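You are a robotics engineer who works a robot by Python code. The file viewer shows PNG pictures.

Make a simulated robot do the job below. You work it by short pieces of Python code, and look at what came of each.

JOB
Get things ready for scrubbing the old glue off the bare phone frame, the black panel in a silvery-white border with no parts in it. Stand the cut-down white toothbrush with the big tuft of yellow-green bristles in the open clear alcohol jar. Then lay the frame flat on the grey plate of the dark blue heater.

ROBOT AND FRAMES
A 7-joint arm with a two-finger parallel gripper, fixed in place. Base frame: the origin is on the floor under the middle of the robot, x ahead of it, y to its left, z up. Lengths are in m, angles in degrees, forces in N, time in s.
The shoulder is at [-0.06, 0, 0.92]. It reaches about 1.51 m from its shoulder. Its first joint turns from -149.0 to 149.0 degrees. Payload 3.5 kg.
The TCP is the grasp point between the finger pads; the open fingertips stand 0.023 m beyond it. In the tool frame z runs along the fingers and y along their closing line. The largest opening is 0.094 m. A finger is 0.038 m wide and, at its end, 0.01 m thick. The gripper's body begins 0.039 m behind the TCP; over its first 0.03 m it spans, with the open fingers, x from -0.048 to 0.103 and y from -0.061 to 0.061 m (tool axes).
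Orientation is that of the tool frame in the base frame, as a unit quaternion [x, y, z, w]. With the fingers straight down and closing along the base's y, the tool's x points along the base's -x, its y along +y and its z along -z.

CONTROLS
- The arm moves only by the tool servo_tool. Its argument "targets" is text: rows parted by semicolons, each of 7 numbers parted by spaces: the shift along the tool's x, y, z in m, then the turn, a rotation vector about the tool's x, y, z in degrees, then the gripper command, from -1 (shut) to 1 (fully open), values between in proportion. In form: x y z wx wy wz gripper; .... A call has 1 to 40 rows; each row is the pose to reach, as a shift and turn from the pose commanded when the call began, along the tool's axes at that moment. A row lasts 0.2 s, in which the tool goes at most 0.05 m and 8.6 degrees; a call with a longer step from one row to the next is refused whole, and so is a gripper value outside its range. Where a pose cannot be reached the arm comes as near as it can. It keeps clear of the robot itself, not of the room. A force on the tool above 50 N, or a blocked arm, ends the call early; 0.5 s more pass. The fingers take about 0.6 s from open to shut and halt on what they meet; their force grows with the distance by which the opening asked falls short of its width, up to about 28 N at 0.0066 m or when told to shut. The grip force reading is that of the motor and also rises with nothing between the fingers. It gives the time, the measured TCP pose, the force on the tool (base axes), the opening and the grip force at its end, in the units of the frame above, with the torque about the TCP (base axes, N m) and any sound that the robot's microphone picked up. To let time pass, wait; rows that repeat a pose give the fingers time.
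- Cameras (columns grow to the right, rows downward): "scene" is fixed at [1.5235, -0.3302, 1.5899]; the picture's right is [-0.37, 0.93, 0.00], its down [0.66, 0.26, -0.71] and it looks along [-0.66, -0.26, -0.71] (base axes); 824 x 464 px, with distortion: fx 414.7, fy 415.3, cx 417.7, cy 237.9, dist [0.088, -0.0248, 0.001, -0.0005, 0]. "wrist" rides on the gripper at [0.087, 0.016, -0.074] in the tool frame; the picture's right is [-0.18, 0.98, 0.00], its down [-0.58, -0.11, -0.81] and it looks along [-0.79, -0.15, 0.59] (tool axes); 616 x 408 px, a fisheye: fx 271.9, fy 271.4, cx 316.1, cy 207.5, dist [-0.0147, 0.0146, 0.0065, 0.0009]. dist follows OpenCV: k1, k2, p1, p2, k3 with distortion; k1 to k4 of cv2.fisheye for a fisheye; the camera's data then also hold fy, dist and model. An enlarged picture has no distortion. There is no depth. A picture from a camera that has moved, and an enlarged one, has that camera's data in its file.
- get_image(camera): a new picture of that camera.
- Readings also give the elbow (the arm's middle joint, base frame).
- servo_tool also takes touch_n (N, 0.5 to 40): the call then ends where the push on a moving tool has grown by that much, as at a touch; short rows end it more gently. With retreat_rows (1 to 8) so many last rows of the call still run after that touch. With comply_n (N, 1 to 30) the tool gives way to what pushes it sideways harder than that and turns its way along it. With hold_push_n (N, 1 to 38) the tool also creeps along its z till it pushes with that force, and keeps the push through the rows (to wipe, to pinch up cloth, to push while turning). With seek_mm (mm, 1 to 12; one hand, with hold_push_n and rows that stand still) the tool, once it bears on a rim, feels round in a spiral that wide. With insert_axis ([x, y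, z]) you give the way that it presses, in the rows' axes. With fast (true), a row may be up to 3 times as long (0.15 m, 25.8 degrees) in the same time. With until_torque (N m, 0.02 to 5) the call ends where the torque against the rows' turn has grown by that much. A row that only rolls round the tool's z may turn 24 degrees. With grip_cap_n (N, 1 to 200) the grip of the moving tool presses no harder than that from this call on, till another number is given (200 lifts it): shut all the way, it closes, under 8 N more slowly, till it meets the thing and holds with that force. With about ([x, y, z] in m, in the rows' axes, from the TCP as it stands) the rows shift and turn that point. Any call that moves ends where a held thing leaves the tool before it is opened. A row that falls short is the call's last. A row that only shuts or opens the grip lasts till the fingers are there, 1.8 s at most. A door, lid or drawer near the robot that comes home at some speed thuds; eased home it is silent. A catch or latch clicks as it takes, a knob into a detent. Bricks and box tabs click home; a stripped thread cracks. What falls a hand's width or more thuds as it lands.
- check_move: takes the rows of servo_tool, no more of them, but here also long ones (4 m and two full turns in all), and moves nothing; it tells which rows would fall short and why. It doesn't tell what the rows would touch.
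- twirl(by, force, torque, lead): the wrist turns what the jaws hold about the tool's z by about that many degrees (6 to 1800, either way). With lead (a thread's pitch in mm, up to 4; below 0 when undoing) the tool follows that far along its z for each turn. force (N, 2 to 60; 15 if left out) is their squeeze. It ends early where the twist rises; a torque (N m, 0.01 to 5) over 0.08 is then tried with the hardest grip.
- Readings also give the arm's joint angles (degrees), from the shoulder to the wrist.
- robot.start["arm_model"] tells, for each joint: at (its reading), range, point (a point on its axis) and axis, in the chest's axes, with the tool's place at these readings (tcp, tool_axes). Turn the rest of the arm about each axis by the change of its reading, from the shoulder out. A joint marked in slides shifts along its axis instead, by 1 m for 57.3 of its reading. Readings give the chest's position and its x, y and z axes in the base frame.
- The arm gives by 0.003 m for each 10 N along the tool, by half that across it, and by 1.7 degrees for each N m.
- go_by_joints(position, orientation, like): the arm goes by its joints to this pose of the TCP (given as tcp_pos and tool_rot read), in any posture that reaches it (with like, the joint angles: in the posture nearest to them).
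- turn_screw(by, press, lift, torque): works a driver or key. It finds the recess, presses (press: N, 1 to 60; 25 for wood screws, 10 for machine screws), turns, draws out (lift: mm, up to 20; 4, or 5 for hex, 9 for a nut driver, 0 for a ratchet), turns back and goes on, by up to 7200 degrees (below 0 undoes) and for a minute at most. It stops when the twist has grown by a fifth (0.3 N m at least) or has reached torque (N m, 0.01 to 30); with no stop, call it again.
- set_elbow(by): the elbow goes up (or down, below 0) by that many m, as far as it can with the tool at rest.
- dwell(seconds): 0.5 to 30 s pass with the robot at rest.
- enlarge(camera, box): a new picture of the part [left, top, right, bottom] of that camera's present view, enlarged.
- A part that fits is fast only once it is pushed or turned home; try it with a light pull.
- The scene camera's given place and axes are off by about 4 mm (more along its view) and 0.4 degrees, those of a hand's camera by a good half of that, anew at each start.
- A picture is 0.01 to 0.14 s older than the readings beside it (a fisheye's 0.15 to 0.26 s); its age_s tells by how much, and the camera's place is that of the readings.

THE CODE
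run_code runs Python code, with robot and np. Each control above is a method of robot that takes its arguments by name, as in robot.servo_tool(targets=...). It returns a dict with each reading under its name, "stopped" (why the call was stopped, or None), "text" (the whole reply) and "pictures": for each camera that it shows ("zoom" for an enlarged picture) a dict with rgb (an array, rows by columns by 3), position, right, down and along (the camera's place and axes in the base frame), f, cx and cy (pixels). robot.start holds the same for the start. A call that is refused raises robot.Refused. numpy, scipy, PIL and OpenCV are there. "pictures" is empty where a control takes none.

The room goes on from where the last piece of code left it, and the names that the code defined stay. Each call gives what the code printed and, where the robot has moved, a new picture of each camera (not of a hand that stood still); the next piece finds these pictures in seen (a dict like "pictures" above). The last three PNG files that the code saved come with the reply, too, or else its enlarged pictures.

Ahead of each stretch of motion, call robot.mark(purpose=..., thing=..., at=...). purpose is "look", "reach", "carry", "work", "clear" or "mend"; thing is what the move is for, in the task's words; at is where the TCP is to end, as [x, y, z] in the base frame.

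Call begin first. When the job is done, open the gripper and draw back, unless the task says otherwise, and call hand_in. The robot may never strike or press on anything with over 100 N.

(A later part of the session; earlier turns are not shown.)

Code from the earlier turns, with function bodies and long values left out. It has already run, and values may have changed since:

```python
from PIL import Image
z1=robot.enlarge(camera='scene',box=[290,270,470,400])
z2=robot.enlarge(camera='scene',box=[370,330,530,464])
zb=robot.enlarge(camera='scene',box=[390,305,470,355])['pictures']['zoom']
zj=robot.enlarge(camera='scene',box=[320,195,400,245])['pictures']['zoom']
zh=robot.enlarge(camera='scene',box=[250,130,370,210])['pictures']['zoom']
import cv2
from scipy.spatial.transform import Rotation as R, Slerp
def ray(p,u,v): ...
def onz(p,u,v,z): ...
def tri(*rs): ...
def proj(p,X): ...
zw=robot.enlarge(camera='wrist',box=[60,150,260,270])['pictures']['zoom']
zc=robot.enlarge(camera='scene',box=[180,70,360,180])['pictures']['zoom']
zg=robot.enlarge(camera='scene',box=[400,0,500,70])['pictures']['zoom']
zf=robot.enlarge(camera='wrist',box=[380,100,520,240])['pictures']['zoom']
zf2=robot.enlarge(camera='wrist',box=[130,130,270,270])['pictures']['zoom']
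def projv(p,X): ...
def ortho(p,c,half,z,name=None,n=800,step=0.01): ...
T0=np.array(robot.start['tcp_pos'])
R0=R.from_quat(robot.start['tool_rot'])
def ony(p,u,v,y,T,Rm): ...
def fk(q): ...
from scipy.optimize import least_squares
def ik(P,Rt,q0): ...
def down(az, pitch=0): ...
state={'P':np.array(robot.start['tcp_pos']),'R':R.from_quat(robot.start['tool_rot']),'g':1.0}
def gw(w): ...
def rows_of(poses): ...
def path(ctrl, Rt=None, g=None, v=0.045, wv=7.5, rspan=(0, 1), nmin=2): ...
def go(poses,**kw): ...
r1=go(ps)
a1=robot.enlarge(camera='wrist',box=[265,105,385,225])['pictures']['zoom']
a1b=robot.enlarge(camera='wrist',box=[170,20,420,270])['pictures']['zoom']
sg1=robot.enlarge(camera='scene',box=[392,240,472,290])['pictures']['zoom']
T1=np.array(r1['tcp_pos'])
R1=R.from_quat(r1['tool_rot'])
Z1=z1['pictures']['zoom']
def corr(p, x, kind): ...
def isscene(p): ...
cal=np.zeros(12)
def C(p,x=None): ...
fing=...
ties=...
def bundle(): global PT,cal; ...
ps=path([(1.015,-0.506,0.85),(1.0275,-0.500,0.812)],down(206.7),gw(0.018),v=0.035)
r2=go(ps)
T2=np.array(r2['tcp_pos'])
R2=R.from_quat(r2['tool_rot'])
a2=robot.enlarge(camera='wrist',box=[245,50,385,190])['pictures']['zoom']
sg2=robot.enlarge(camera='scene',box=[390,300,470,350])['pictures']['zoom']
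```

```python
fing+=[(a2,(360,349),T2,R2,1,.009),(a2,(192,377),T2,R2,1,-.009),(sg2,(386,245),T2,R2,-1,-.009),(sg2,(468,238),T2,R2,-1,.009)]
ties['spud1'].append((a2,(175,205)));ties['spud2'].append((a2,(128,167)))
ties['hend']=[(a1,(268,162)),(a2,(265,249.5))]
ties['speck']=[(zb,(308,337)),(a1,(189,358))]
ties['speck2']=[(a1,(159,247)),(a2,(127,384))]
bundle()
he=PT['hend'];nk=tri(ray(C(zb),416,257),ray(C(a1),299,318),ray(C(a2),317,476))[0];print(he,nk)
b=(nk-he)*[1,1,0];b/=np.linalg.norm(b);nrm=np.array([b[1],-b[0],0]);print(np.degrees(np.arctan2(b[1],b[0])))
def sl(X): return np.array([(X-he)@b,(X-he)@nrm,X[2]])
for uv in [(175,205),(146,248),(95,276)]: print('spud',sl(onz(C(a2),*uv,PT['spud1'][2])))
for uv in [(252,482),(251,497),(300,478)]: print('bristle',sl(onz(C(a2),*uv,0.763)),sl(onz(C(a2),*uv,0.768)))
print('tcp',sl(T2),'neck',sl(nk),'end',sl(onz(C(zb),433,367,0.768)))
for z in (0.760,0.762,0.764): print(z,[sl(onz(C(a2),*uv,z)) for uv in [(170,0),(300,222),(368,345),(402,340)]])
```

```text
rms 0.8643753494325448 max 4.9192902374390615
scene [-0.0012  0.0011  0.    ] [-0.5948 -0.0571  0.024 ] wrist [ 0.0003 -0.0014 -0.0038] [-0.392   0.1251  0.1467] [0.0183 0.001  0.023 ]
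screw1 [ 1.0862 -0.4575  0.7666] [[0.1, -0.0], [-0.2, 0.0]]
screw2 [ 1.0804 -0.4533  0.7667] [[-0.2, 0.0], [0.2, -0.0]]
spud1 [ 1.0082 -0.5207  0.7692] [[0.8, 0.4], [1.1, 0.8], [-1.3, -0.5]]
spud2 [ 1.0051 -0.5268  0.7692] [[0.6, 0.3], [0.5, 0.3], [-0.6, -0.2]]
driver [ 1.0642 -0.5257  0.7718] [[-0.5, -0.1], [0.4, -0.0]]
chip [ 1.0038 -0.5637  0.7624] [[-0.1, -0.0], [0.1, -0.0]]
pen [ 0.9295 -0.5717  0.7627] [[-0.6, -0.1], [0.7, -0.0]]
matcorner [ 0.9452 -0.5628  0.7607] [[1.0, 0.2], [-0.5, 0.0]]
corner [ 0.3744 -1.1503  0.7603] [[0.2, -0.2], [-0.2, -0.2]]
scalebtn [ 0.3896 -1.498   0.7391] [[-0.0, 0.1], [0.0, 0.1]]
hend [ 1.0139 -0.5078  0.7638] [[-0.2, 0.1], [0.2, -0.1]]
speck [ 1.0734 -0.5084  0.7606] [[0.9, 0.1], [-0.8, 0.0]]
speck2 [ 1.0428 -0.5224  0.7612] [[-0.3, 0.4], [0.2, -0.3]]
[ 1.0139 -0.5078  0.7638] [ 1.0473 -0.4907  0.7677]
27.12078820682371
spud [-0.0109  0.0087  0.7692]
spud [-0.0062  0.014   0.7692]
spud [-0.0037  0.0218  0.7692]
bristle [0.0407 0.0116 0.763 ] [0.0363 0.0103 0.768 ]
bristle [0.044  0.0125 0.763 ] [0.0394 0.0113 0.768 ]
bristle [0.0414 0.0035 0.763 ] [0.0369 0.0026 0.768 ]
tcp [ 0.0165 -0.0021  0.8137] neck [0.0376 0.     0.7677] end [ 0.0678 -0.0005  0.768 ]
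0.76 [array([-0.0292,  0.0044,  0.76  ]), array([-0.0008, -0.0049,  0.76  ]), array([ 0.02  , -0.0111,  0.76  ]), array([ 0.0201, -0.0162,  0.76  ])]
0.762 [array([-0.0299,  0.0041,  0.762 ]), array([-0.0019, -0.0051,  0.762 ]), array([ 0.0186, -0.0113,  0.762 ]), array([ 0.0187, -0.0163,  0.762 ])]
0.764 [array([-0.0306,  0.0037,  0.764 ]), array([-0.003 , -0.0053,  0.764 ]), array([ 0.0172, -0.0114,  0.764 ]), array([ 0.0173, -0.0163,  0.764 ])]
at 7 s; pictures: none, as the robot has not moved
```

```python
G=he+0.0163*b-0.0003*nrm;G[2]=0.7848
robot.mark(purpose='reach',thing='white toothbrush',at=G.tolist())
r3=go(path([G+[0,0,0.012],G],down(206.9),gw(0.014),v=0.006),touch_n=3)
T3=np.array(r3['tcp_pos']);print(sl(T3))
a3=robot.enlarge(camera='wrist',box=[245,80,385,220])['pictures']['zoom']
sg3=robot.enlarge(camera='scene',box=[390,305,470,355])['pictures']['zoom']
```

```text
time_s: 8.8
tcp_pos: [1.0278, -0.4997, 0.7888]
tool_rot: [-0.234, 0.972, -0.003, -0.002]
force: [0.7, -0.4, 0.9]
ft_torque: [0.0, -0.01, 0.0]
grip_width: 0.0149
gripper_force: 0.2
joint angles: [24.6, 91.9, 16.9, 20.8, -0.3, -91.7, -51.7]
elbow: [0.9375, -0.4569, 0.9593]
joints allow a turn about the tool's z of: [220.0, -120.0]
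chest position: [-0.0598, 0.0007, 0.9193]
chest axes: [[1.0, 0.0, 0.0], [0.0, 1.0, 0.0006], [0.0, -0.0006, 1.0]]
aim [ 1.0283 -0.5001  0.7848] off [-0.0005  0.0004  0.004 ] [-0.3877  0.143   0.1717]
[ 0.0161 -0.0009  0.7888]
at 9 s; pictures: scene, wrist, 026_zoom.png, 027_zoom.png
```

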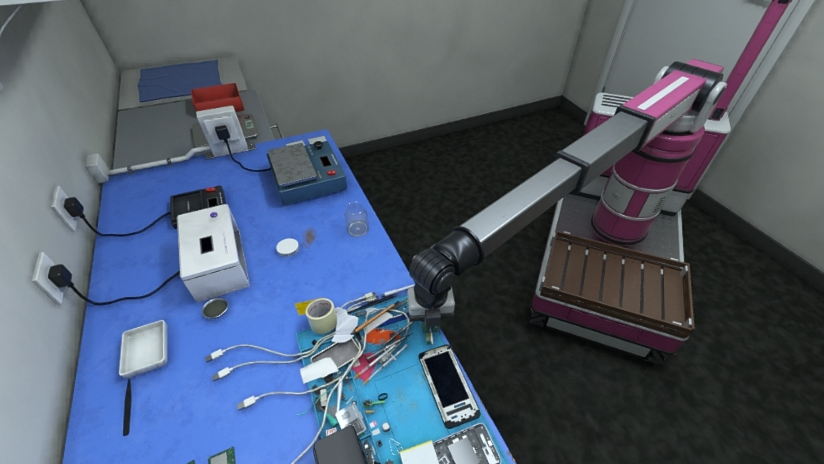

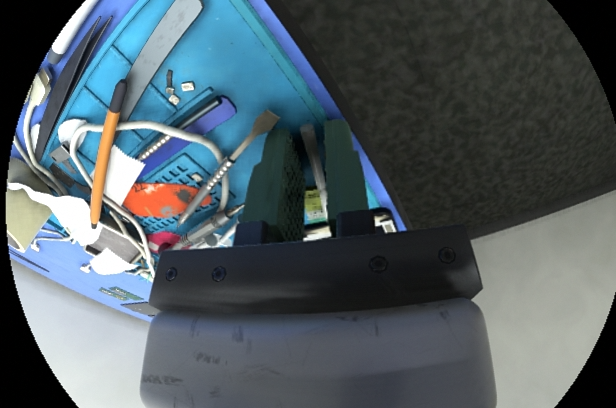

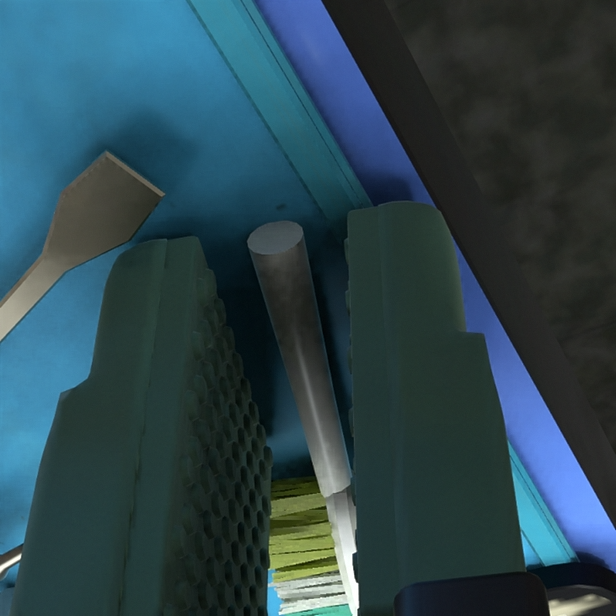

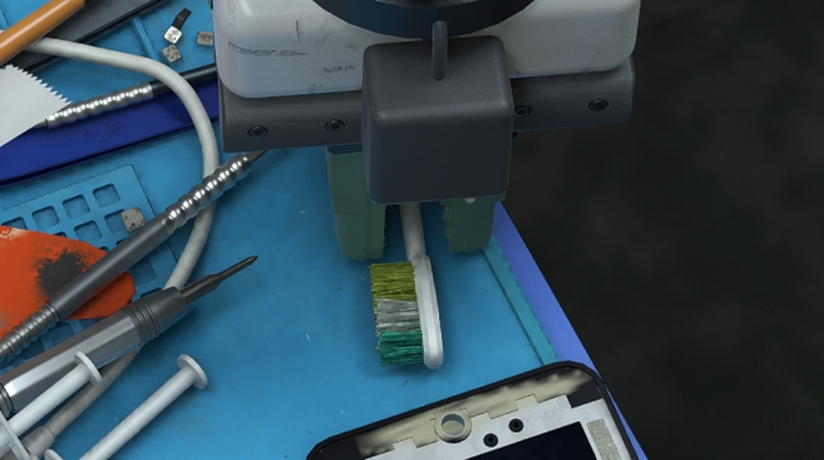

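```python
print(r3['stopped']);print(state)
R3=R.from_quat(r3['tool_rot'])
fing+=[(a3,(348,211),T3,R3,1,.00745),(a3,(198,236),T3,R3,1,-.00745),(sg3,(384,259),T3,R3,-1,-.00745),(sg3,(450,251),T3,R3,-1,.00745)]
ties['spud1'].append((a3,(165,195)));ties['spud2'].append((a3,(107,151)));ties['hend'].append((a3,(275,238)))
ties['dot']=[(a2,(269,225)),(a3,(281,207))]
bundle()
print(tri(ray(C(zb),416,257),ray(C(a1),299,318),ray(C(a2),317,476),ray(C(a3),335,483)))
print(proj(C(a3),T3+R3.apply([.018,.008,.023])),proj(C(a3),PT['hend']))
# rim lines: inner top edge and outer top edge, from two views
for z in (0.760,0.762,0.764,0.766):
    e=np.array([-0.7185,0.6955,0])
    print(z,[round(float(onz(C(p),*uv,z)@e),4) for p,uv in [(a3,(187,0)),(a3,(300,182)),(a2,(170,0)),(a2,(300,222)),(a1,(204,0)),(a1,(443,381)),(zb,(357,0)),(zb,(546,360))]])
```

```text
None
{'P': array([ 1.0283, -0.5001,  0.7848]), 'R': Rotation.from_matrix(array([[-0.8918, -0.4524,  0.    ],
                            [-0.4524,  0.8918, -0.    ],
                            [-0.    , -0.    , -1.    ]])), 'g': np.float64(-0.7021276595744681)}
rms 1.3125228346405895 max 6.214135613408568
scene [0.0001 0.0022 0.0014] [-0.5318 -0.1306  0.0816] wrist [ 0.0008 -0.0009 -0.0038] [-0.2471 -0.0255  0.0235] [0.0185 0.001  0.023 ]
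screw1 [ 1.086  -0.4579  0.7665] [[-0.0, 0.0], [0.0, -0.0]]
screw2 [ 1.0802 -0.4537  0.7666] [[-0.3, 0.0], [0.3, -0.0]]
spud1 [ 1.0081 -0.521   0.7693] [[0.6, 0.7], [1.0, 1.5], [-4.0, -1.9], [0.5, 0.4]]
spud2 [ 1.005  -0.5272  0.7692] [[0.2, 0.4], [0.0, 0.0], [-3.9, -2.9], [1.4, 1.6]]
driver [ 1.064  -0.5259  0.7719] [[-0.7, -0.1], [0.6, -0.0]]
chip [ 1.0037 -0.5639  0.7625] [[-0.2, -0.0], [0.3, -0.0]]
pen [ 0.9293 -0.5719  0.7627] [[-0.6, -0.1], [0.8, -0.0]]
matcorner [ 0.9451 -0.5631  0.7608] [[1.0, 0.2], [-0.4, 0.0]]
corner [ 0.3735 -1.1511  0.7607] [[0.3, -0.3], [-0.3, -0.3]]
scalebtn [ 0.3884 -1.4992  0.74  ] [[0.1, -0.2], [-0.1, -0.2]]
hend [ 1.0147 -0.5078  0.7628] [[-0.3, 0.7], [-1.7, 0.1], [1.6, -0.4]]
speck [ 1.0732 -0.5087  0.7606] [[0.6, 0.1], [-0.6, 0.0]]
speck2 [ 1.0448 -0.5223  0.7587] [[-0.4, 0.5], [0.3, -0.4]]
dot [ 1.0132 -0.5077  0.7591] [[-1.4, 0.1], [1.0, -0.0]]
(array([ 1.0472, -0.4909,  0.7678]), [0.00011461463056410661, 0.00015589246282510594, 0.00030246656880366616, 0.00015025819948782742])
[354.1391 222.0345] [276.6286 237.5805]
0.76 [-1.0768, -1.0774, -1.0764, -1.0768, -1.0763, -1.0778, -1.0729, -1.0755]
0.762 [-1.0761, -1.0767, -1.0759, -1.0762, -1.0756, -1.0771, -1.0735, -1.0761]
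0.764 [-1.0754, -1.0759, -1.0753, -1.0756, -1.0749, -1.0764, -1.0741, -1.0767]
0.766 [-1.0747, -1.0752, -1.0747, -1.0751, -1.0742, -1.0757, -1.0747, -1.0773]
at 9 s; pictures: none, as the robot has not moved
```

```python
r4=go(path([state['P']+[0.0003,-0.0004,-0.003]],v=0.003),touch_n=3)
print(r4['stopped'])
if r4['tcp_pos'][2]<0.7872 and r4['force'][2]<6:
    r4=go([(state['P'],state['R'],-1.0)],grip_cap_n=15)
a4=robot.enlarge(camera='wrist',box=[245,80,385,220])['pictures']['zoom']
sg4=robot.enlarge(camera='scene',box=[390,305,470,355])['pictures']['zoom']
```

```text
time_s: 10.0
tcp_pos: [1.0274, -0.5004, 0.7876]
tool_rot: [-0.234, 0.972, -0.003, -0.002]
force: [0.5, -0.3, -0.5]
ft_torque: [0.0, -0.01, -0.01]
grip_width: 0.0149
gripper_force: 0.0
joint angles: [24.6, 91.9, 16.9, 20.7, -0.3, -91.7, -51.7]
elbow: [0.936, -0.4565, 0.9562]
joints allow a turn about the tool's z of: [220.0, -120.0]
chest position: [-0.0598, 0.0007, 0.9193]
chest axes: [[1.0, 0.0, 0.0], [0.0, 1.0, 0.0006], [0.0, -0.0006, 1.0]]
stopped in row 3: the force on the tool changed by as much as was asked; the commanded pose now lies on the row's line, as far along as the tool got
aim [ 1.0286 -0.5005  0.7818] off [-0.0012  0.0001  0.0058] [-0.3877  0.143   0.1717]
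stopped in row 3: the force on the tool changed by as much as was asked; the commanded pose now lies on the row's line, as far along as the tool got
at 10 s; pictures: scene, wrist, 030_zoom.png, 031_zoom.png
```

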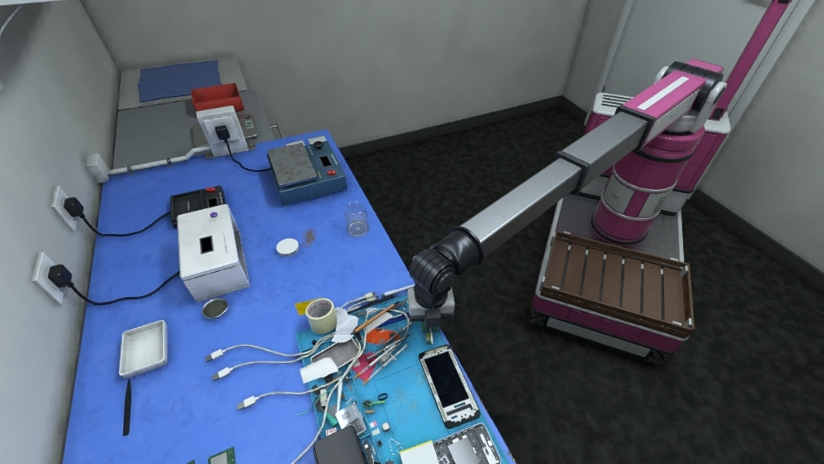

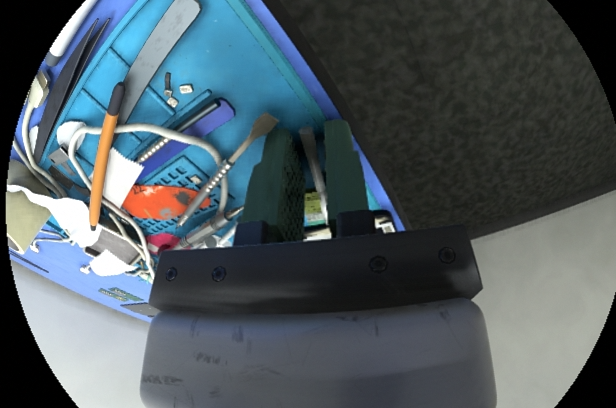

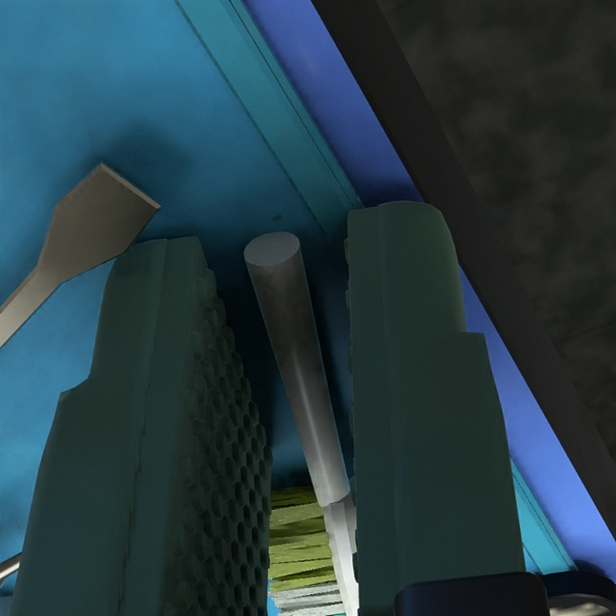

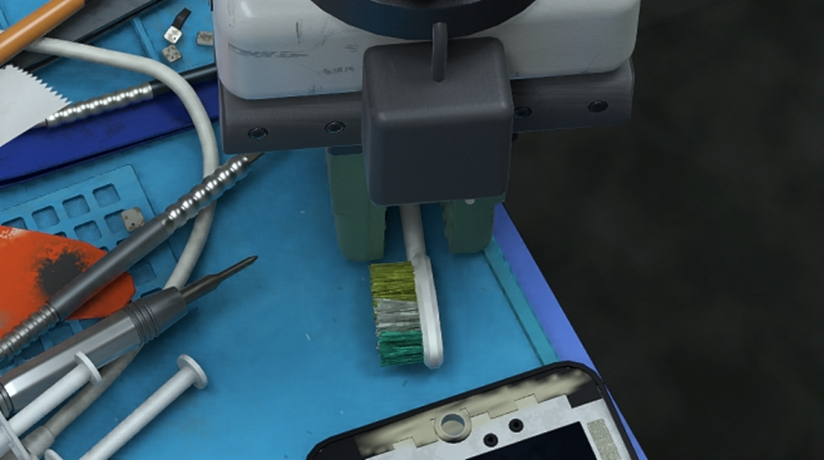

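```python
r4=go([(state['P'],state['R'],-1.0)],grip_cap_n=14)
a4=robot.enlarge(camera='wrist',box=[245,80,385,220])['pictures']['zoom']
sg4=robot.enlarge(camera='scene',box=[390,305,470,355])['pictures']['zoom']
```

```text
time_s: 10.7
tcp_pos: [1.0277, -0.4999, 0.7876]
tool_rot: [-0.234, 0.972, -0.002, -0.002]
force: [-0.6, 0.0, 1.3]
mean force: [-0.06, -0.06, 0.75]
ft_torque: [0.01, 0.04, -0.01]
grip_width: 0.0046
gripper_force: 21.4
joint angles: [24.6, 91.9, 16.9, 20.8, -0.2, -91.8, -51.7]
elbow: [0.936, -0.4565, 0.9562]
joints allow a turn about the tool's z of: [220.0, -120.0]
chest position: [-0.0598, 0.0007, 0.9193]
chest axes: [[1.0, 0.0, 0.0001], [0.0, 1.0, 0.0006], [-0.0001, -0.0006, 1.0]]
aim [ 1.0274 -0.5004  0.7876] off [0.0003 0.0005 0.    ] [ 0.1114  0.0268 -0.0002]
at 11 s; pictures: scene, wrist, 034_zoom.png, 035_zoom.png
```

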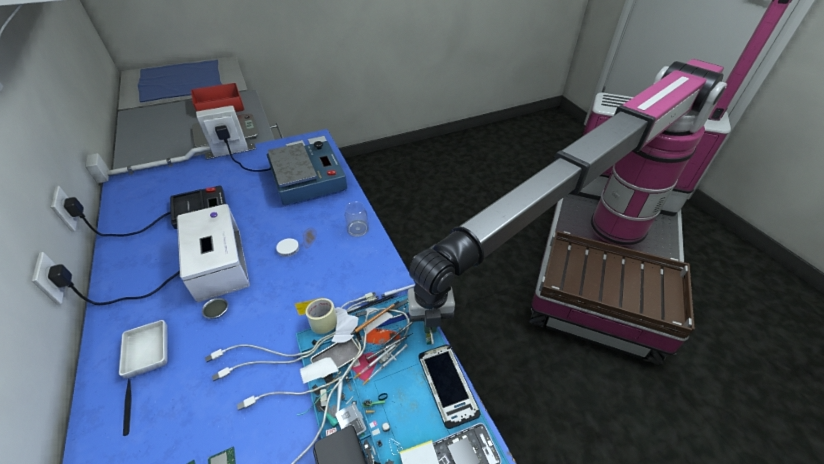

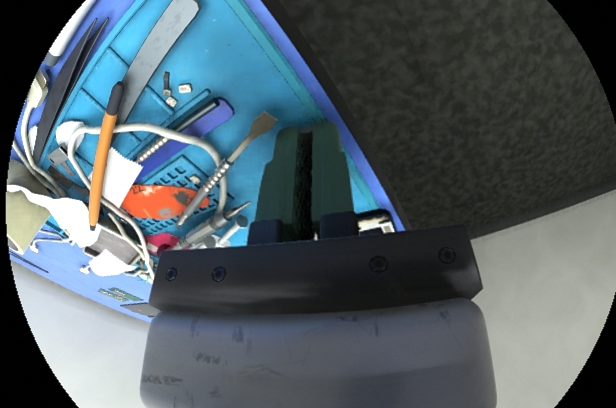

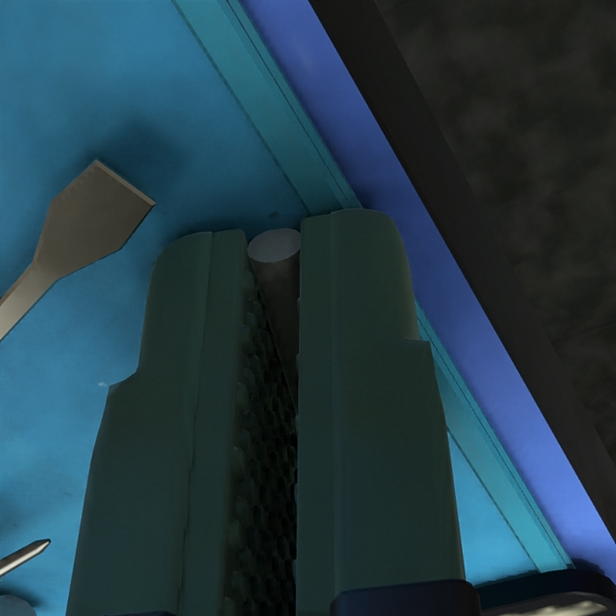

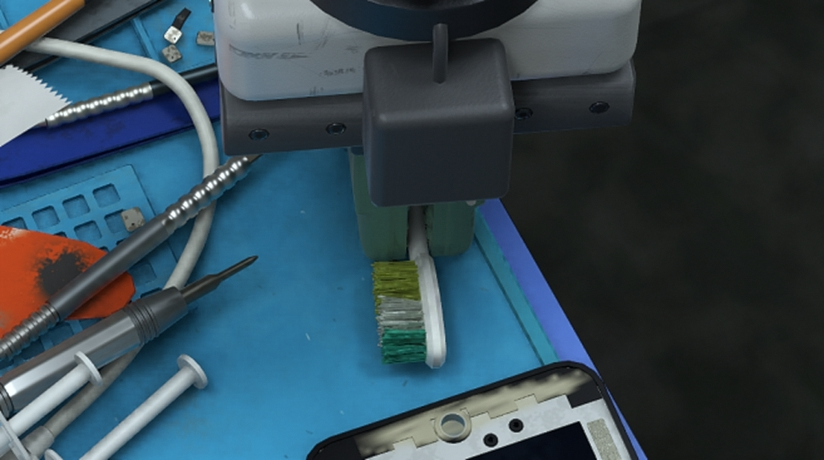

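```python
def circ(pts):
    A=np.c_[2*pts[:,:2],np.ones(len(pts))];s_=np.linalg.lstsq(A,(pts[:,:2]**2).sum(1),rcond=None)[0]
    return s_[:2],np.sqrt(s_[2]+s_[0]**2+s_[1]**2)
H=0.7595
rimpx=[(275,128),(313,75),(377,61),(451,108),(411,162),(349,176)]
for z in (0.835,0.84,0.845): print(z,circ(np.array([onz(C(zj),u,v,z) for u,v in rimpx])))
print('base',circ(np.array([onz(C(zj),u,v,H+0.002) for u,v in [(293,325),(312,359),(375,381),(440,367),(478,338),(490,305)]])))
J=np.r_[circ(np.array([onz(C(zj),u,v,0.841) for u,v in rimpx]))[0],0.841]
AZ=235;RJ=down(AZ,78);fw=np.array([np.cos(np.radians(AZ)),np.sin(np.radians(AZ)),0])
lowc=np.array([-0.019,0,0.023])
Pj=J+0.004*fw+[0,0,0.055]-RJ.apply(lowc);print(Pj)
P=state['P']
ps=path([P+[0,0,0.13],(0.95,-0.60,0.97),Pj-0.04*fw+[0,0,0.04],Pj],RJ,rspan=(0.08,0.95),v=0.035,wv=6.5)
print(len(ps));
for p_,r_,g_ in ps: print(p_,r_.apply([-.052,0,.0165])+p_)
print(robot.check_move(targets=rows_of(ps))['text'])
```

```text
0.835 (array([ 0.798 , -0.8051]), np.float64(0.025743802399643727))
0.84 (array([ 0.8028, -0.8019]), np.float64(0.025572714262352175))
0.845 (array([ 0.8077, -0.7988]), np.float64(0.025401626125082618))
base (array([ 0.8039, -0.8014]), np.float64(0.03034966151923159))
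[ 0.8122 -0.7894  0.9194]
18
[ 1.0272 -0.5007  0.7989] [ 1.0734 -0.4771  0.7821]
[ 1.0252 -0.5032  0.8213] [ 1.0715 -0.4796  0.8045]
[ 1.0182 -0.5123  0.8532] [ 1.0641 -0.4887  0.8353]
[ 1.0064 -0.5277  0.8809] [ 1.0506 -0.5041  0.8593]
[ 0.9926 -0.5459  0.9012] [ 1.0341 -0.5226  0.8745]
[ 0.9793 -0.5634  0.9148] [ 1.0178 -0.5409  0.8834]
[ 0.9662 -0.5808  0.9249] [ 1.0013 -0.5594  0.889 ]
[ 0.9531 -0.5982  0.9326] [ 0.9845 -0.5784  0.8927]
[ 0.9398 -0.6159  0.9386] [ 0.9673 -0.5981  0.8949]
[ 0.9263 -0.634   0.943 ] [ 0.9496 -0.6185  0.8962]
[ 0.9124 -0.6526  0.9461] [ 0.9315 -0.6397  0.8966]
[ 0.8981 -0.6719  0.9479] [ 0.9127 -0.662   0.8963]
[ 0.883  -0.6922  0.9483] [ 0.8932 -0.6855  0.8952]
[ 0.8669 -0.714   0.9471] [ 0.8727 -0.7108  0.8929]
[ 0.8489 -0.7386  0.9434] [ 0.8502 -0.7391  0.8888]
[ 0.8294 -0.7653  0.9353] [ 0.8273 -0.7688  0.881 ]
[ 0.8174 -0.782   0.9262] [ 0.8143 -0.7864  0.8719]
[ 0.8122 -0.7894  0.9194] [ 0.8091 -0.7937  0.8651]
every row is in reach
at 11 s; pictures: scene, wrist
```

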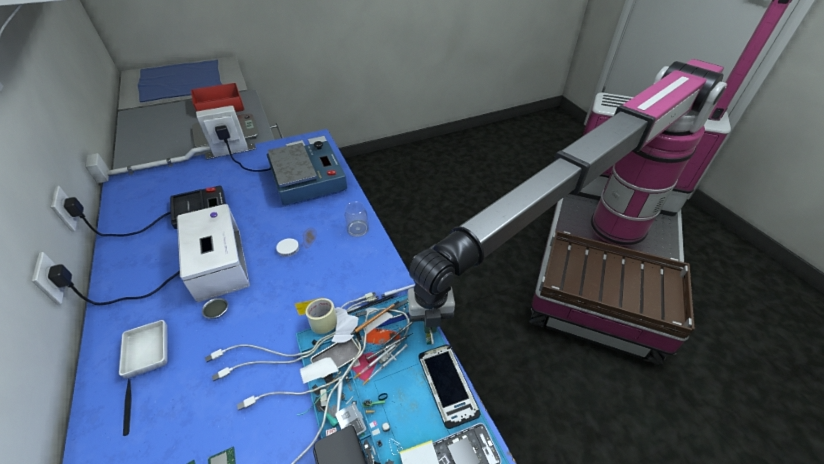

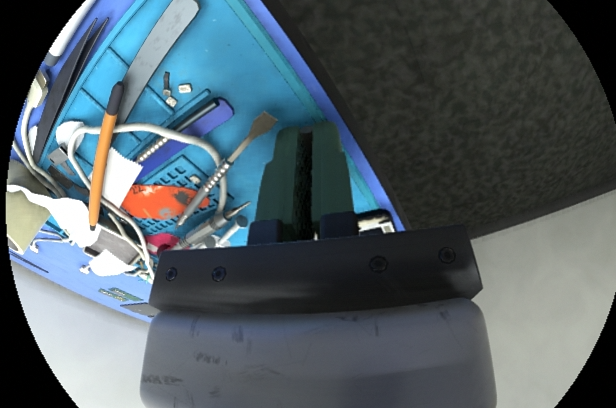

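```python
AZ=253;RJ=down(AZ,78);fw=np.array([np.cos(np.radians(AZ)),np.sin(np.radians(AZ)),0])
Pj=J+0.004*fw+[0,0,0.055]-RJ.apply(lowc)
P=state['P']
ps=path([P+[0,0,0.13],(0.95,-0.60,0.97),Pj-0.03*fw+[0,0,0.04],Pj],RJ,rspan=(0.08,0.95),v=0.03,wv=6.5)
ck=robot.check_move(targets=rows_of(ps))['text'];print(len(ps),ck)
assert 'every row' in ck
robot.mark(purpose='carry',thing='white toothbrush',at=(Pj-[0,0,0.055]).tolist())
r5=go(ps)
T5=np.array(r5['tcp_pos']);R5=R.from_quat(r5['tool_rot'])
a5=robot.enlarge(camera='wrist',box=[225,100,395,270])['pictures']['zoom']
sg5=robot.enlarge(camera='scene',box=[310,165,410,240])['pictures']['zoom']
```

```text
20 every row is in reach
time_s: 15.6
tcp_pos: [0.8092, -0.7876, 0.9161]
tool_rot: [-0.463, 0.626, -0.372, -0.505]
force: [-0.1, 0.5, 0.6]
ft_torque: [0.03, 0.0, -0.02]
grip_width: 0.0047
gripper_force: 14.4
joint angles: [34.3, 91.8, 14.7, 18.1, -76.6, -73.6, -95.7]
elbow: [0.7766, -0.57, 0.9528]
joints allow a turn about the tool's z of: [260.0, -70.0]
chest position: [-0.0599, 0.0005, 0.9193]
chest axes: [[1.0, -0.0001, 0.0001], [0.0001, 1.0, 0.0009], [-0.0001, -0.0009, 1.0]]
aim [ 0.8081 -0.7874  0.9194] off [ 0.0011 -0.0002 -0.0033] [ 0.3118  0.0174 -0.1129]
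at 16 s; pictures: scene, wrist, 041_zoom.png, 042_zoom.png
```

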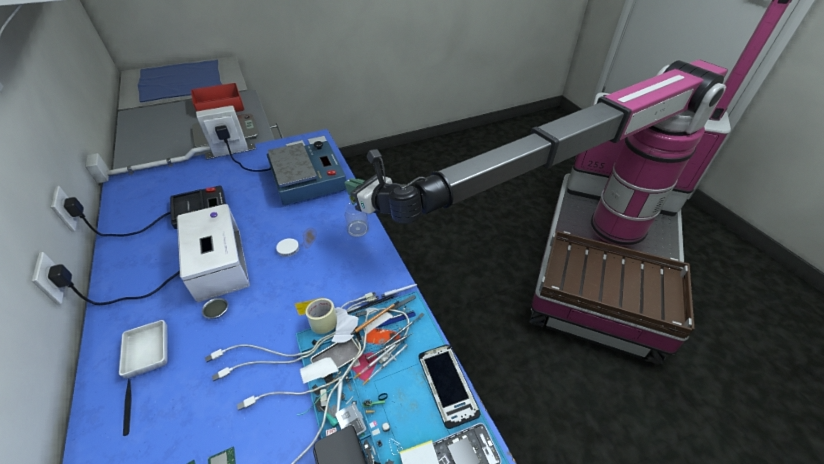

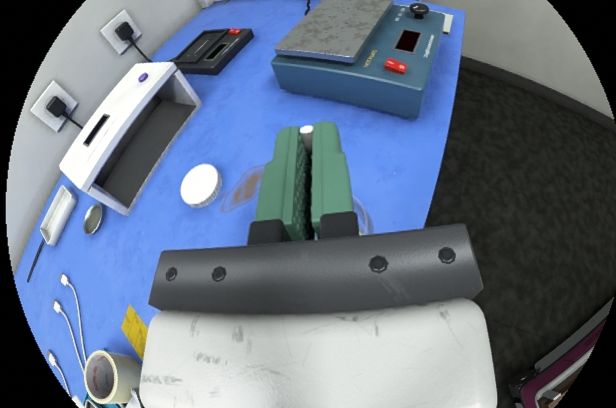

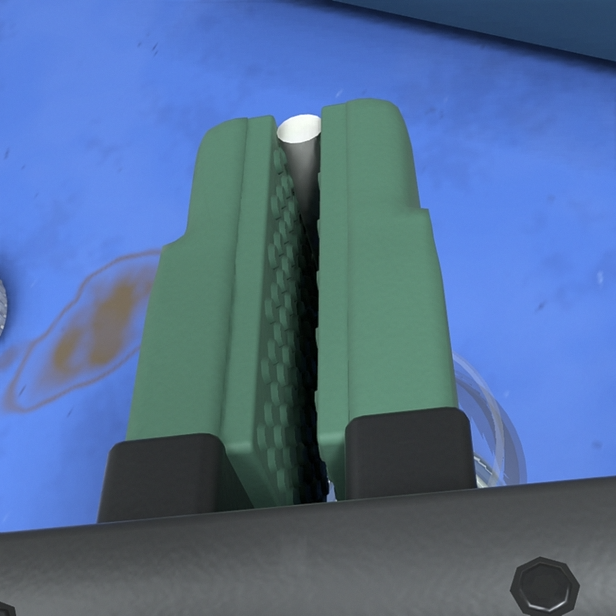

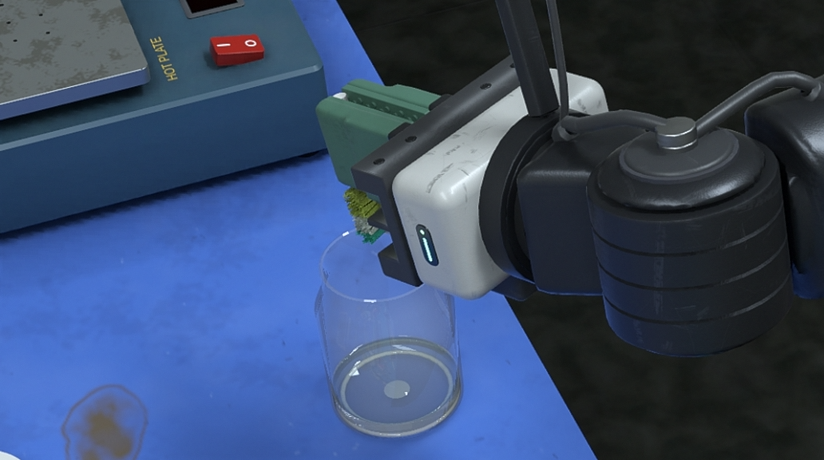

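```python
a5h=robot.enlarge(camera='wrist',box=[265,0,465,130])['pictures']['zoom']
a5j=robot.enlarge(camera='wrist',box=[290,170,390,270])['pictures']['zoom']
def overlay(p,curves,name):
    im=np.ascontiguousarray(p['rgb']).copy()
    for cu in curves:
        for X in cu:
            u=proj(C(p),X);cv2.circle(im,(int(round(u[0])),int(round(u[1]))),1,(255,0,0),-1)
    Image.fromarray(im).save(name)
def ring(c,r,n=72): return [np.array(c)+[r*np.cos(a),r*np.sin(a),0] for a in np.linspace(0,2*np.pi,n,endpoint=False)]
overlay(a5j,[ring(J,.0255),ring([J[0],J[1],H+.002],.0303)],'ov1.png')
Image.fromarray(a5h['rgb']).save('ov2.png')
X=tri(ray(C(a5),300,128),ray(C(sg5),340,96));print(X,R5.inv().apply(X[0]-T5))
```

```text
(array([ 0.8018, -0.8094,  0.9287]), [0.00018775619615079962, 0.0001877561961506731]) [0.0172 0.0007 0.0198]
at 16 s; pictures: ov1.png, ov2.png
```

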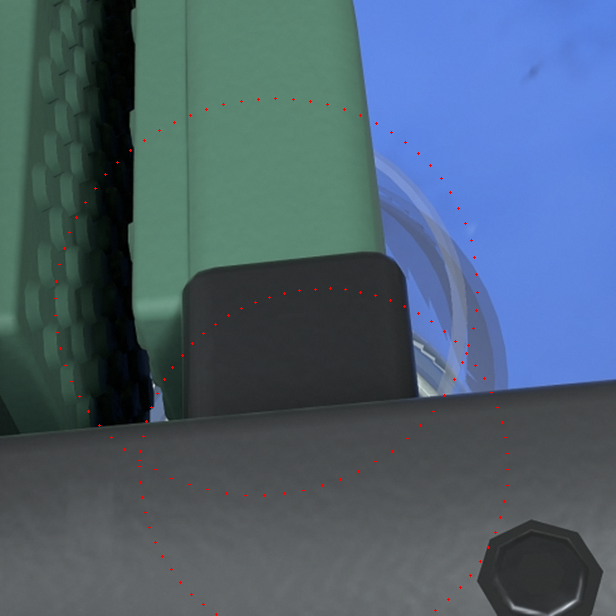

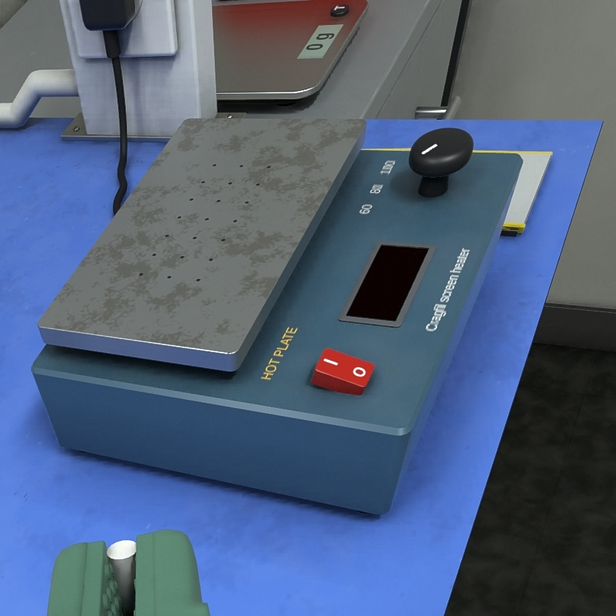

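```python
ties.update(swO=[(zh,(544,240)),(a5h,(359,373))],swI=[(zh,(518,241)),(a5h,(331,362))],h1=[(zh,(292,244.5)),(a5h,(141,274))],h2=[(zh,(323,237)),(a5h,(169.5,277))],h3=[(zh,(353.5,229.5)),(a5h,(199,280))],h4=[(zh,(257,146.5)),(a5h,(214,165))],h5=[(zh,(315,133)),(a5h,(269,167))],knob=[(zh,(452,84)),(a5h,(430,149))])
ties['corner'].append((a5h,(603,121)));ties['scalebtn'].append((a5h,(339,9)))
bundle()
rimw=[(378,160),(400,184),(428,221),(446,258),(457,295),(460,330),(457,365)]
def fj(x):
    r=[np.linalg.norm(onz(C(zj),u,v,x[2])[:2]-x[:2])-x[3] for u,v in rimpx]+[np.linalg.norm(onz(C(a5j),u,v,x[2])[:2]-x[:2])-x[3] for u,v in rimw]
    return np.array(r)*1000
s_=least_squares(fj,[*J,.0255],x_scale=.001);print(s_.x,s_.fun)
J=s_.x[:3]
overlay(a5j,[ring(J,s_.x[3])],'ov1.png')
for z in (0.76,0.762,0.764,.766): print('base',z,circ(np.array([onz(C(zj),u,v,z) for u,v in [(293,325),(312,359),(375,381),(440,367),(478,338),(490,305)]])))
for uv in [(344,195),(364,243),(388,232)]: print([ony(C(sg5),*uv,y,T5,R5) for y in (-0.013,-0.003)])
```

```text
rms 1.168058074495074 max 6.105883663787988
scene [-0.0009  0.0029  0.0024] [-0.5089 -0.0739  0.0591] wrist [ 0.0008 -0.0009 -0.0035] [-0.169  -0.0161 -0.0212] [0.0185 0.0009 0.0232]
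screw1 [ 1.0857 -0.458   0.766 ] [[0.1, -0.0], [-0.1, 0.0]]
screw2 [ 1.0799 -0.4538  0.7661] [[-0.2, 0.0], [0.2, -0.0]]
spud1 [ 1.0081 -0.521   0.7691] [[0.5, 0.7], [1.1, 2.5], [-3.9, -1.9], [0.5, 0.3]]
spud2 [ 1.005  -0.5272  0.769 ] [[0.0, 0.5], [0.2, 0.8], [-3.7, -3.4], [1.4, 0.9]]
driver [ 1.0639 -0.526   0.7715] [[-0.7, -0.1], [0.6, -0.0]]
chip [ 1.0036 -0.5639  0.7622] [[-0.2, -0.1], [0.5, -0.0]]
pen [ 0.9293 -0.5719  0.7624] [[-0.8, -0.2], [1.1, -0.1]]
matcorner [ 0.945  -0.5631  0.7605] [[0.8, 0.1], [-0.4, 0.0]]
corner [ 0.3727 -1.1502  0.7595] [[0.7, -1.4], [0.5, -0.0], [-0.8, -1.1]]
scalebtn [ 0.3882 -1.4985  0.7393] [[0.4, -0.6], [-0.3, -0.2], [0.1, -0.2]]
hend [ 1.0148 -0.5078  0.7623] [[-0.3, 1.5], [-1.6, 0.1], [1.6, -0.8]]
speck [ 1.073  -0.5088  0.7602] [[0.6, 0.1], [-0.6, 0.0]]
speck2 [ 1.0453 -0.5223  0.7578] [[-0.6, 0.9], [0.4, -0.6]]
dot [ 1.0131 -0.5077  0.7589] [[-1.3, 0.1], [1.0, -0.0]]
swO [ 0.6637 -0.9482  0.8214] [[0.2, 0.5], [0.0, -0.4]]
swI [ 0.6727 -0.9582  0.8243] [[0.1, 0.5], [0.0, -0.4]]
h1 [ 0.7297 -1.0572  0.8348] [[0.0, 0.0], [0.0, -0.0]]
h2 [ 0.718  -1.0461  0.8345] [[0.0, 0.1], [0.0, -0.1]]
h3 [ 0.7062 -1.0353  0.8341] [[0.0, 0.2], [0.0, -0.1]]
h4 [ 0.6619 -1.1249  0.8349] [[0.0, -0.1], [-0.0, 0.1]]
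h5 [ 0.6382 -1.1038  0.8339] [[0.0, -0.2], [-0.1, 0.1]]
knob [ 0.5724 -1.0563  0.837 ] [[0.2, -0.8], [-0.3, 0.4]]
[ 0.8077 -0.7981  0.8447  0.0255] [ 0.4347  0.0066 -0.2668 -0.0955 -0.5338 -0.0044  0.0468 -0.4021 -0.3937
 -0.2034  0.1776  0.466   0.768 ]
base 0.76 (array([ 0.8029, -0.8017]), np.float64(0.030362857393046467))
base 0.762 (array([ 0.8046, -0.8006]), np.float64(0.03028935090736343))
base 0.764 (array([ 0.8064, -0.7994]), np.float64(0.03021584442171172))
base 0.766 (array([ 0.8081, -0.7983]), np.float64(0.03014233793608419))
[array([-0.0241, -0.013 ,  0.0192]), array([-0.0342, -0.003 ,  0.034 ])]
[array([-0.0477, -0.013 ,  0.0158]), array([-0.0583, -0.003 ,  0.0306])]
[array([-0.0364, -0.013 , -0.0037]), array([-0.0467, -0.003 ,  0.0107])]
at 16 s; pictures: ov1.png
```

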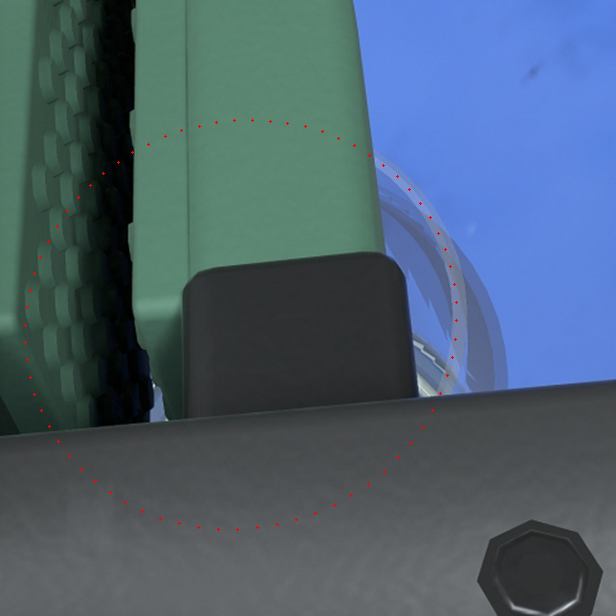

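```python
J=np.array([0.8072,-0.7980,0.8445])
state.update(P=T5.copy())
Pd=J+0.008*fw+[0,0,-0.002]-RJ.apply(lowc)
robot.mark(purpose='carry',thing='white toothbrush',at=Pd.tolist())
r6=go(path([Pd+[0,0,0.025],Pd],v=0.008),touch_n=2.5)
T6=np.array(r6['tcp_pos']);R6=R.from_quat(r6['tool_rot']);print(T6+R6.apply(lowc),T6+R6.apply([-.051,0,.016]))
a6=robot.enlarge(camera='wrist',box=[225,100,395,270])['pictures']['zoom']
sg6=robot.enlarge(camera='scene',box=[320,185,400,245])['pictures']['zoom']
```

```text
time_s: 18.2
tcp_pos: [0.811, -0.7865, 0.8642]
tool_rot: [-0.464, 0.626, -0.372, -0.505]
force: [-0.6, 0.5, 0.4]
ft_torque: [0.01, -0.03, 0.0]
grip_width: 0.0047
gripper_force: 14.4
joint angles: [34.1, 89.1, 14.7, 18.1, -77.4, -73.1, -93.0]
elbow: [0.7776, -0.5703, 0.9046]
joints allow a turn about the tool's z of: [260.0, -80.0]
chest position: [-0.0599, 0.0005, 0.9193]
chest axes: [[1.0, 0.0, 0.0001], [0.0, 1.0, 0.0009], [-0.0001, -0.0009, 1.0]]
aim [ 0.8103 -0.7879  0.8659] off [ 0.0007  0.0014 -0.0017] [ 0.3696  0.0603 -0.0412]
[ 0.8055 -0.8041  0.8407] [ 0.8095 -0.791   0.811 ]
at 18 s; pictures: scene, wrist, 047_zoom.png, 048_zoom.png
```

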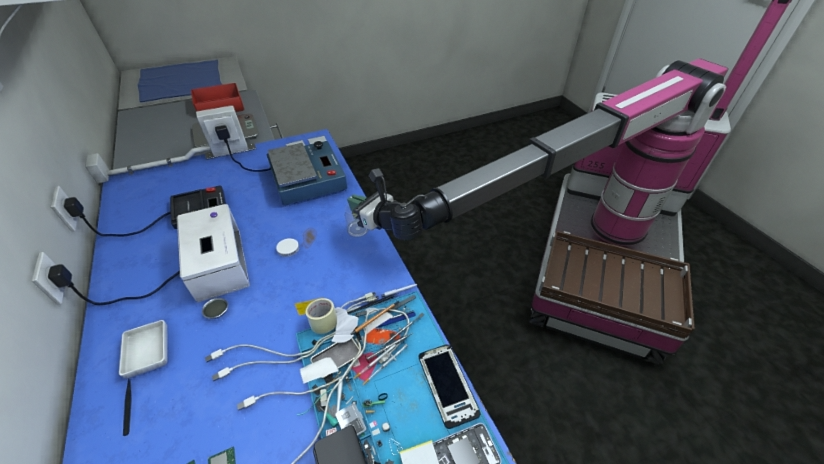

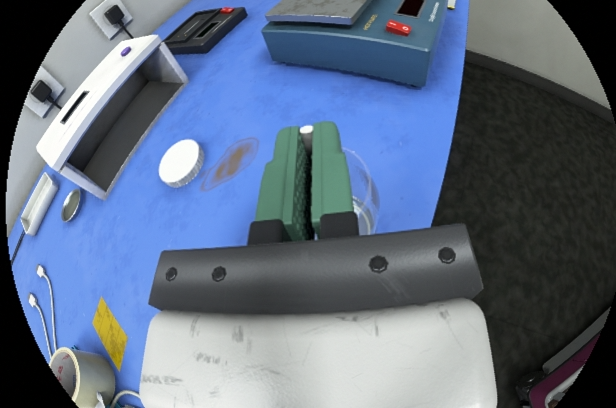

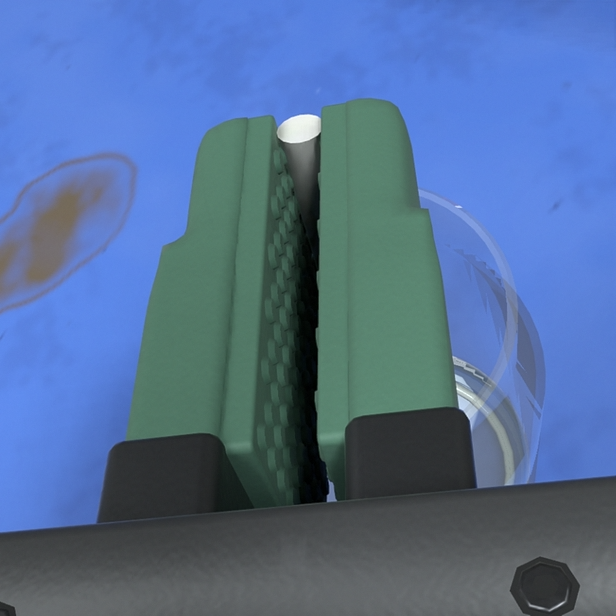

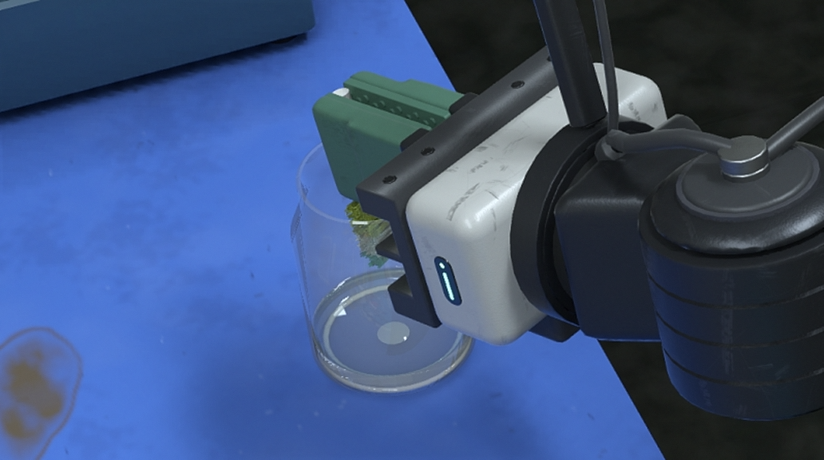

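```python
robot.mark(purpose='clear',thing='white toothbrush',at=(Pd+[0,0,0.05]).tolist())
r7=go([(state['P'],state['R'],gw(0.0128))]*2)
a7=robot.enlarge(camera='wrist',box=[225,100,395,270])['pictures']['zoom']
sg7=robot.enlarge(camera='scene',box=[320,185,400,245])['pictures']['zoom']
zf_=robot.enlarge(camera='scene',box=[405,338,495,434])['pictures']['zoom']
```

```text
time_s: 19.2
tcp_pos: [0.8114, -0.7869, 0.8643]
tool_rot: [-0.464, 0.626, -0.372, -0.504]
force: [-1.3, -0.3, -0.3]
mean force: [0.07, -0.16, 0.33]
ft_torque: [0.0, 0.01, -0.01]
grip_width: 0.0145
gripper_force: 0.1
joint angles: [34.1, 89.1, 14.7, 18.1, -77.3, -73.1, -93.0]
elbow: [0.7774, -0.5701, 0.9061]
joints allow a turn about the tool's z of: [260.0, -80.0]
chest position: [-0.0599, 0.0005, 0.9193]
chest axes: [[1.0, 0.0, 0.0001], [0.0, 1.0, 0.0009], [-0.0001, -0.0009, 1.0]]
aim [ 0.8103 -0.7879  0.8659] off [ 0.0011  0.001  -0.0016] [ 0.4227 -0.0113  0.0016]
at 19 s; pictures: scene, wrist, 051_zoom.png, 052_zoom.png, 053_zoom.png
```

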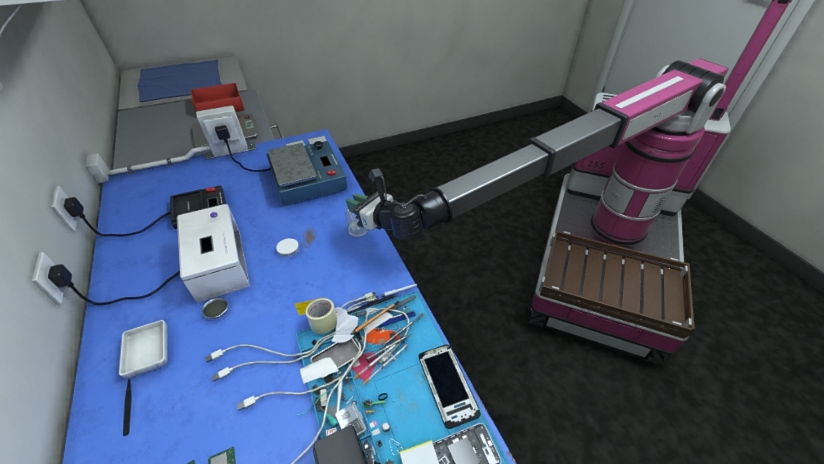

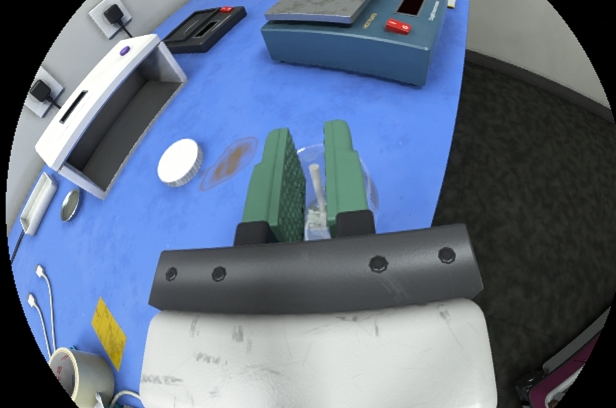

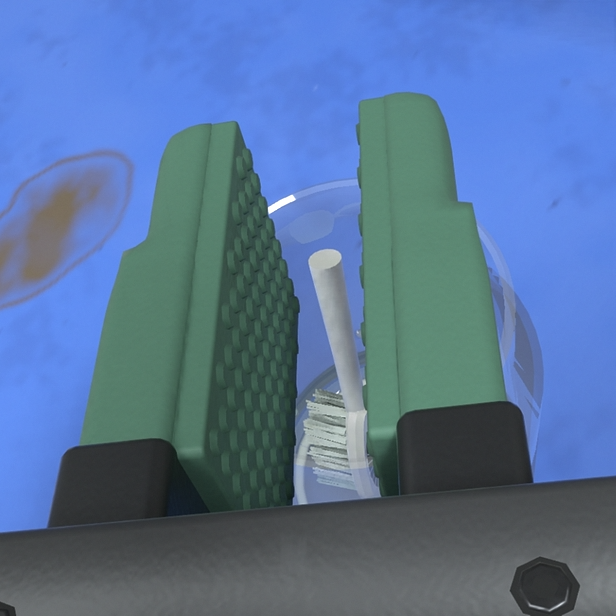

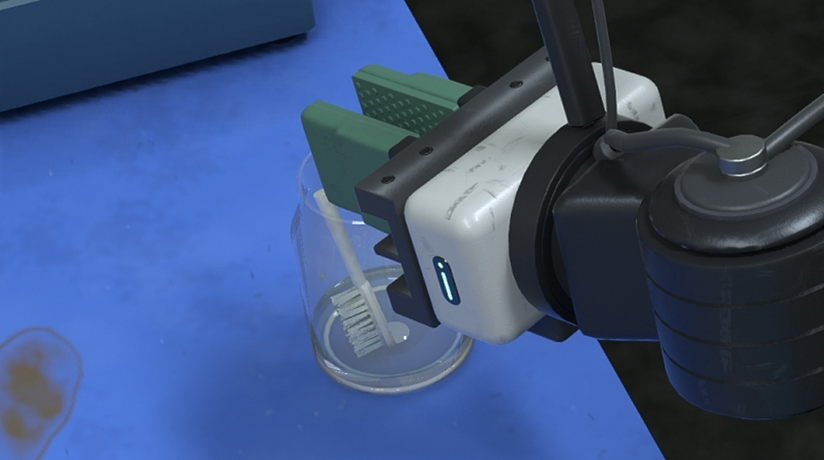

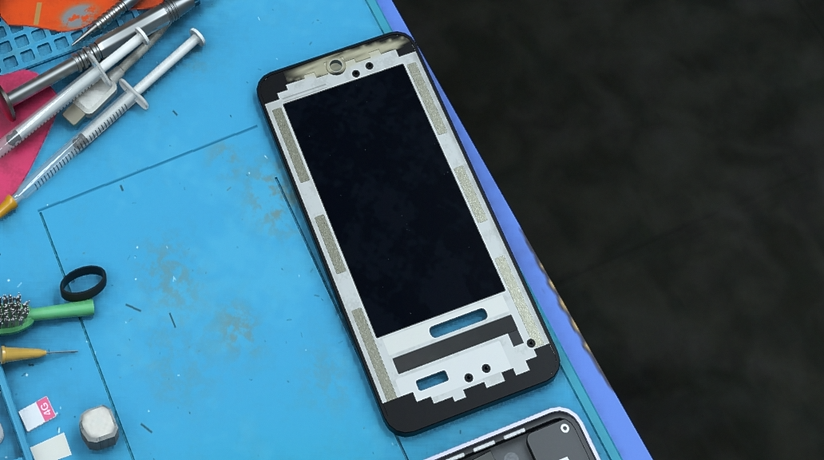

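```python
print('TL',tri(ray(C(zf_),284,105),ray(C(a1),251,497)));print('TR',tri(ray(C(zf_),404,64),ray(C(a1),469,438)))
L=[onz(C(zf_),*uv,0.7655) for uv in [(258,98),(384,416)]];Rr=[onz(C(zf_),*uv,0.768) for uv in [(416,44),(557,352)]]
E=[onz(C(zf_),*uv,0.767) for uv in [(335,51),(475,405)]]
print(L,Rr,E)
dl=L[1]-L[0];dr=Rr[1]-Rr[0];print(np.degrees(np.arctan2(dl[1],dl[0])),np.degrees(np.arctan2(dr[1],dr[0])))
u=(dl+dr)/np.linalg.norm(dl+dr);vv=np.array([-u[1],u[0],0])
print('width',(np.mean(Rr,0)-np.mean(L,0))@vv,'len',(E[1]-E[0])@u)
F=u*(np.mean(E,0)@u)+vv*((np.mean(Rr,0)+np.mean(L,0))@vv/2);F[2]=0.766;print(F)
pc=np.array([onz(C(zh),u_,v_,0.8345) for u_,v_ in [(171,117),(368,74),(448,263),(234,316)]]);print(pc,pc.mean(0))
pcw=np.array([onz(C(a5h),u_,v_,0.8345) for u_,v_ in [(185,119),(367,119),(238,356),(36,327)]]);print(pcw,pcw.mean(0))
d=(pc[3]-pc[0]+pc[2]-pc[1])/2;print(np.linalg.norm(d),np.degrees(np.arctan2(d[1],d[0])),np.linalg.norm(pc[1]-pc[0]))
```

```text
TL (array([ 1.1114, -0.4823,  0.7655]), [0.00033621738480383955, 0.00033621738480358975])
TR (array([ 1.0738, -0.4399,  0.7663]), [0.00021804525606366457, 0.00021804525606354918])
[array([ 1.1124, -0.4938,  0.7655]), array([ 1.2204, -0.3981,  0.7655])] [array([ 1.0634, -0.4376,  0.768 ]), array([ 1.1725, -0.3421,  0.768 ])] [array([ 1.0793, -0.4701,  0.767 ]), array([ 1.2039, -0.3663,  0.767 ])]
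41.513546579567276 41.21098926802453
width 0.07412695745909219 len 0.16206600204012936
[ 1.1417 -0.4183  0.766 ]
[[ 0.6551 -1.1856  0.8345]
 [ 0.5785 -1.1078  0.8345]
 [ 0.7133 -0.9739  0.8345]
 [ 0.7904 -1.0508  0.8345]] [ 0.6843 -1.0795  0.8345]
[[ 0.6564 -1.1851  0.8345]
 [ 0.5785 -1.1087  0.8345]
 [ 0.7121 -0.9721  0.8345]
 [ 0.7902 -1.0504  0.8345]] [ 0.6843 -1.0791  0.8345]
0.19044521729992003 44.85384022646705 0.10919562922192096
at 19 s; pictures: none, as the robot has not moved
```

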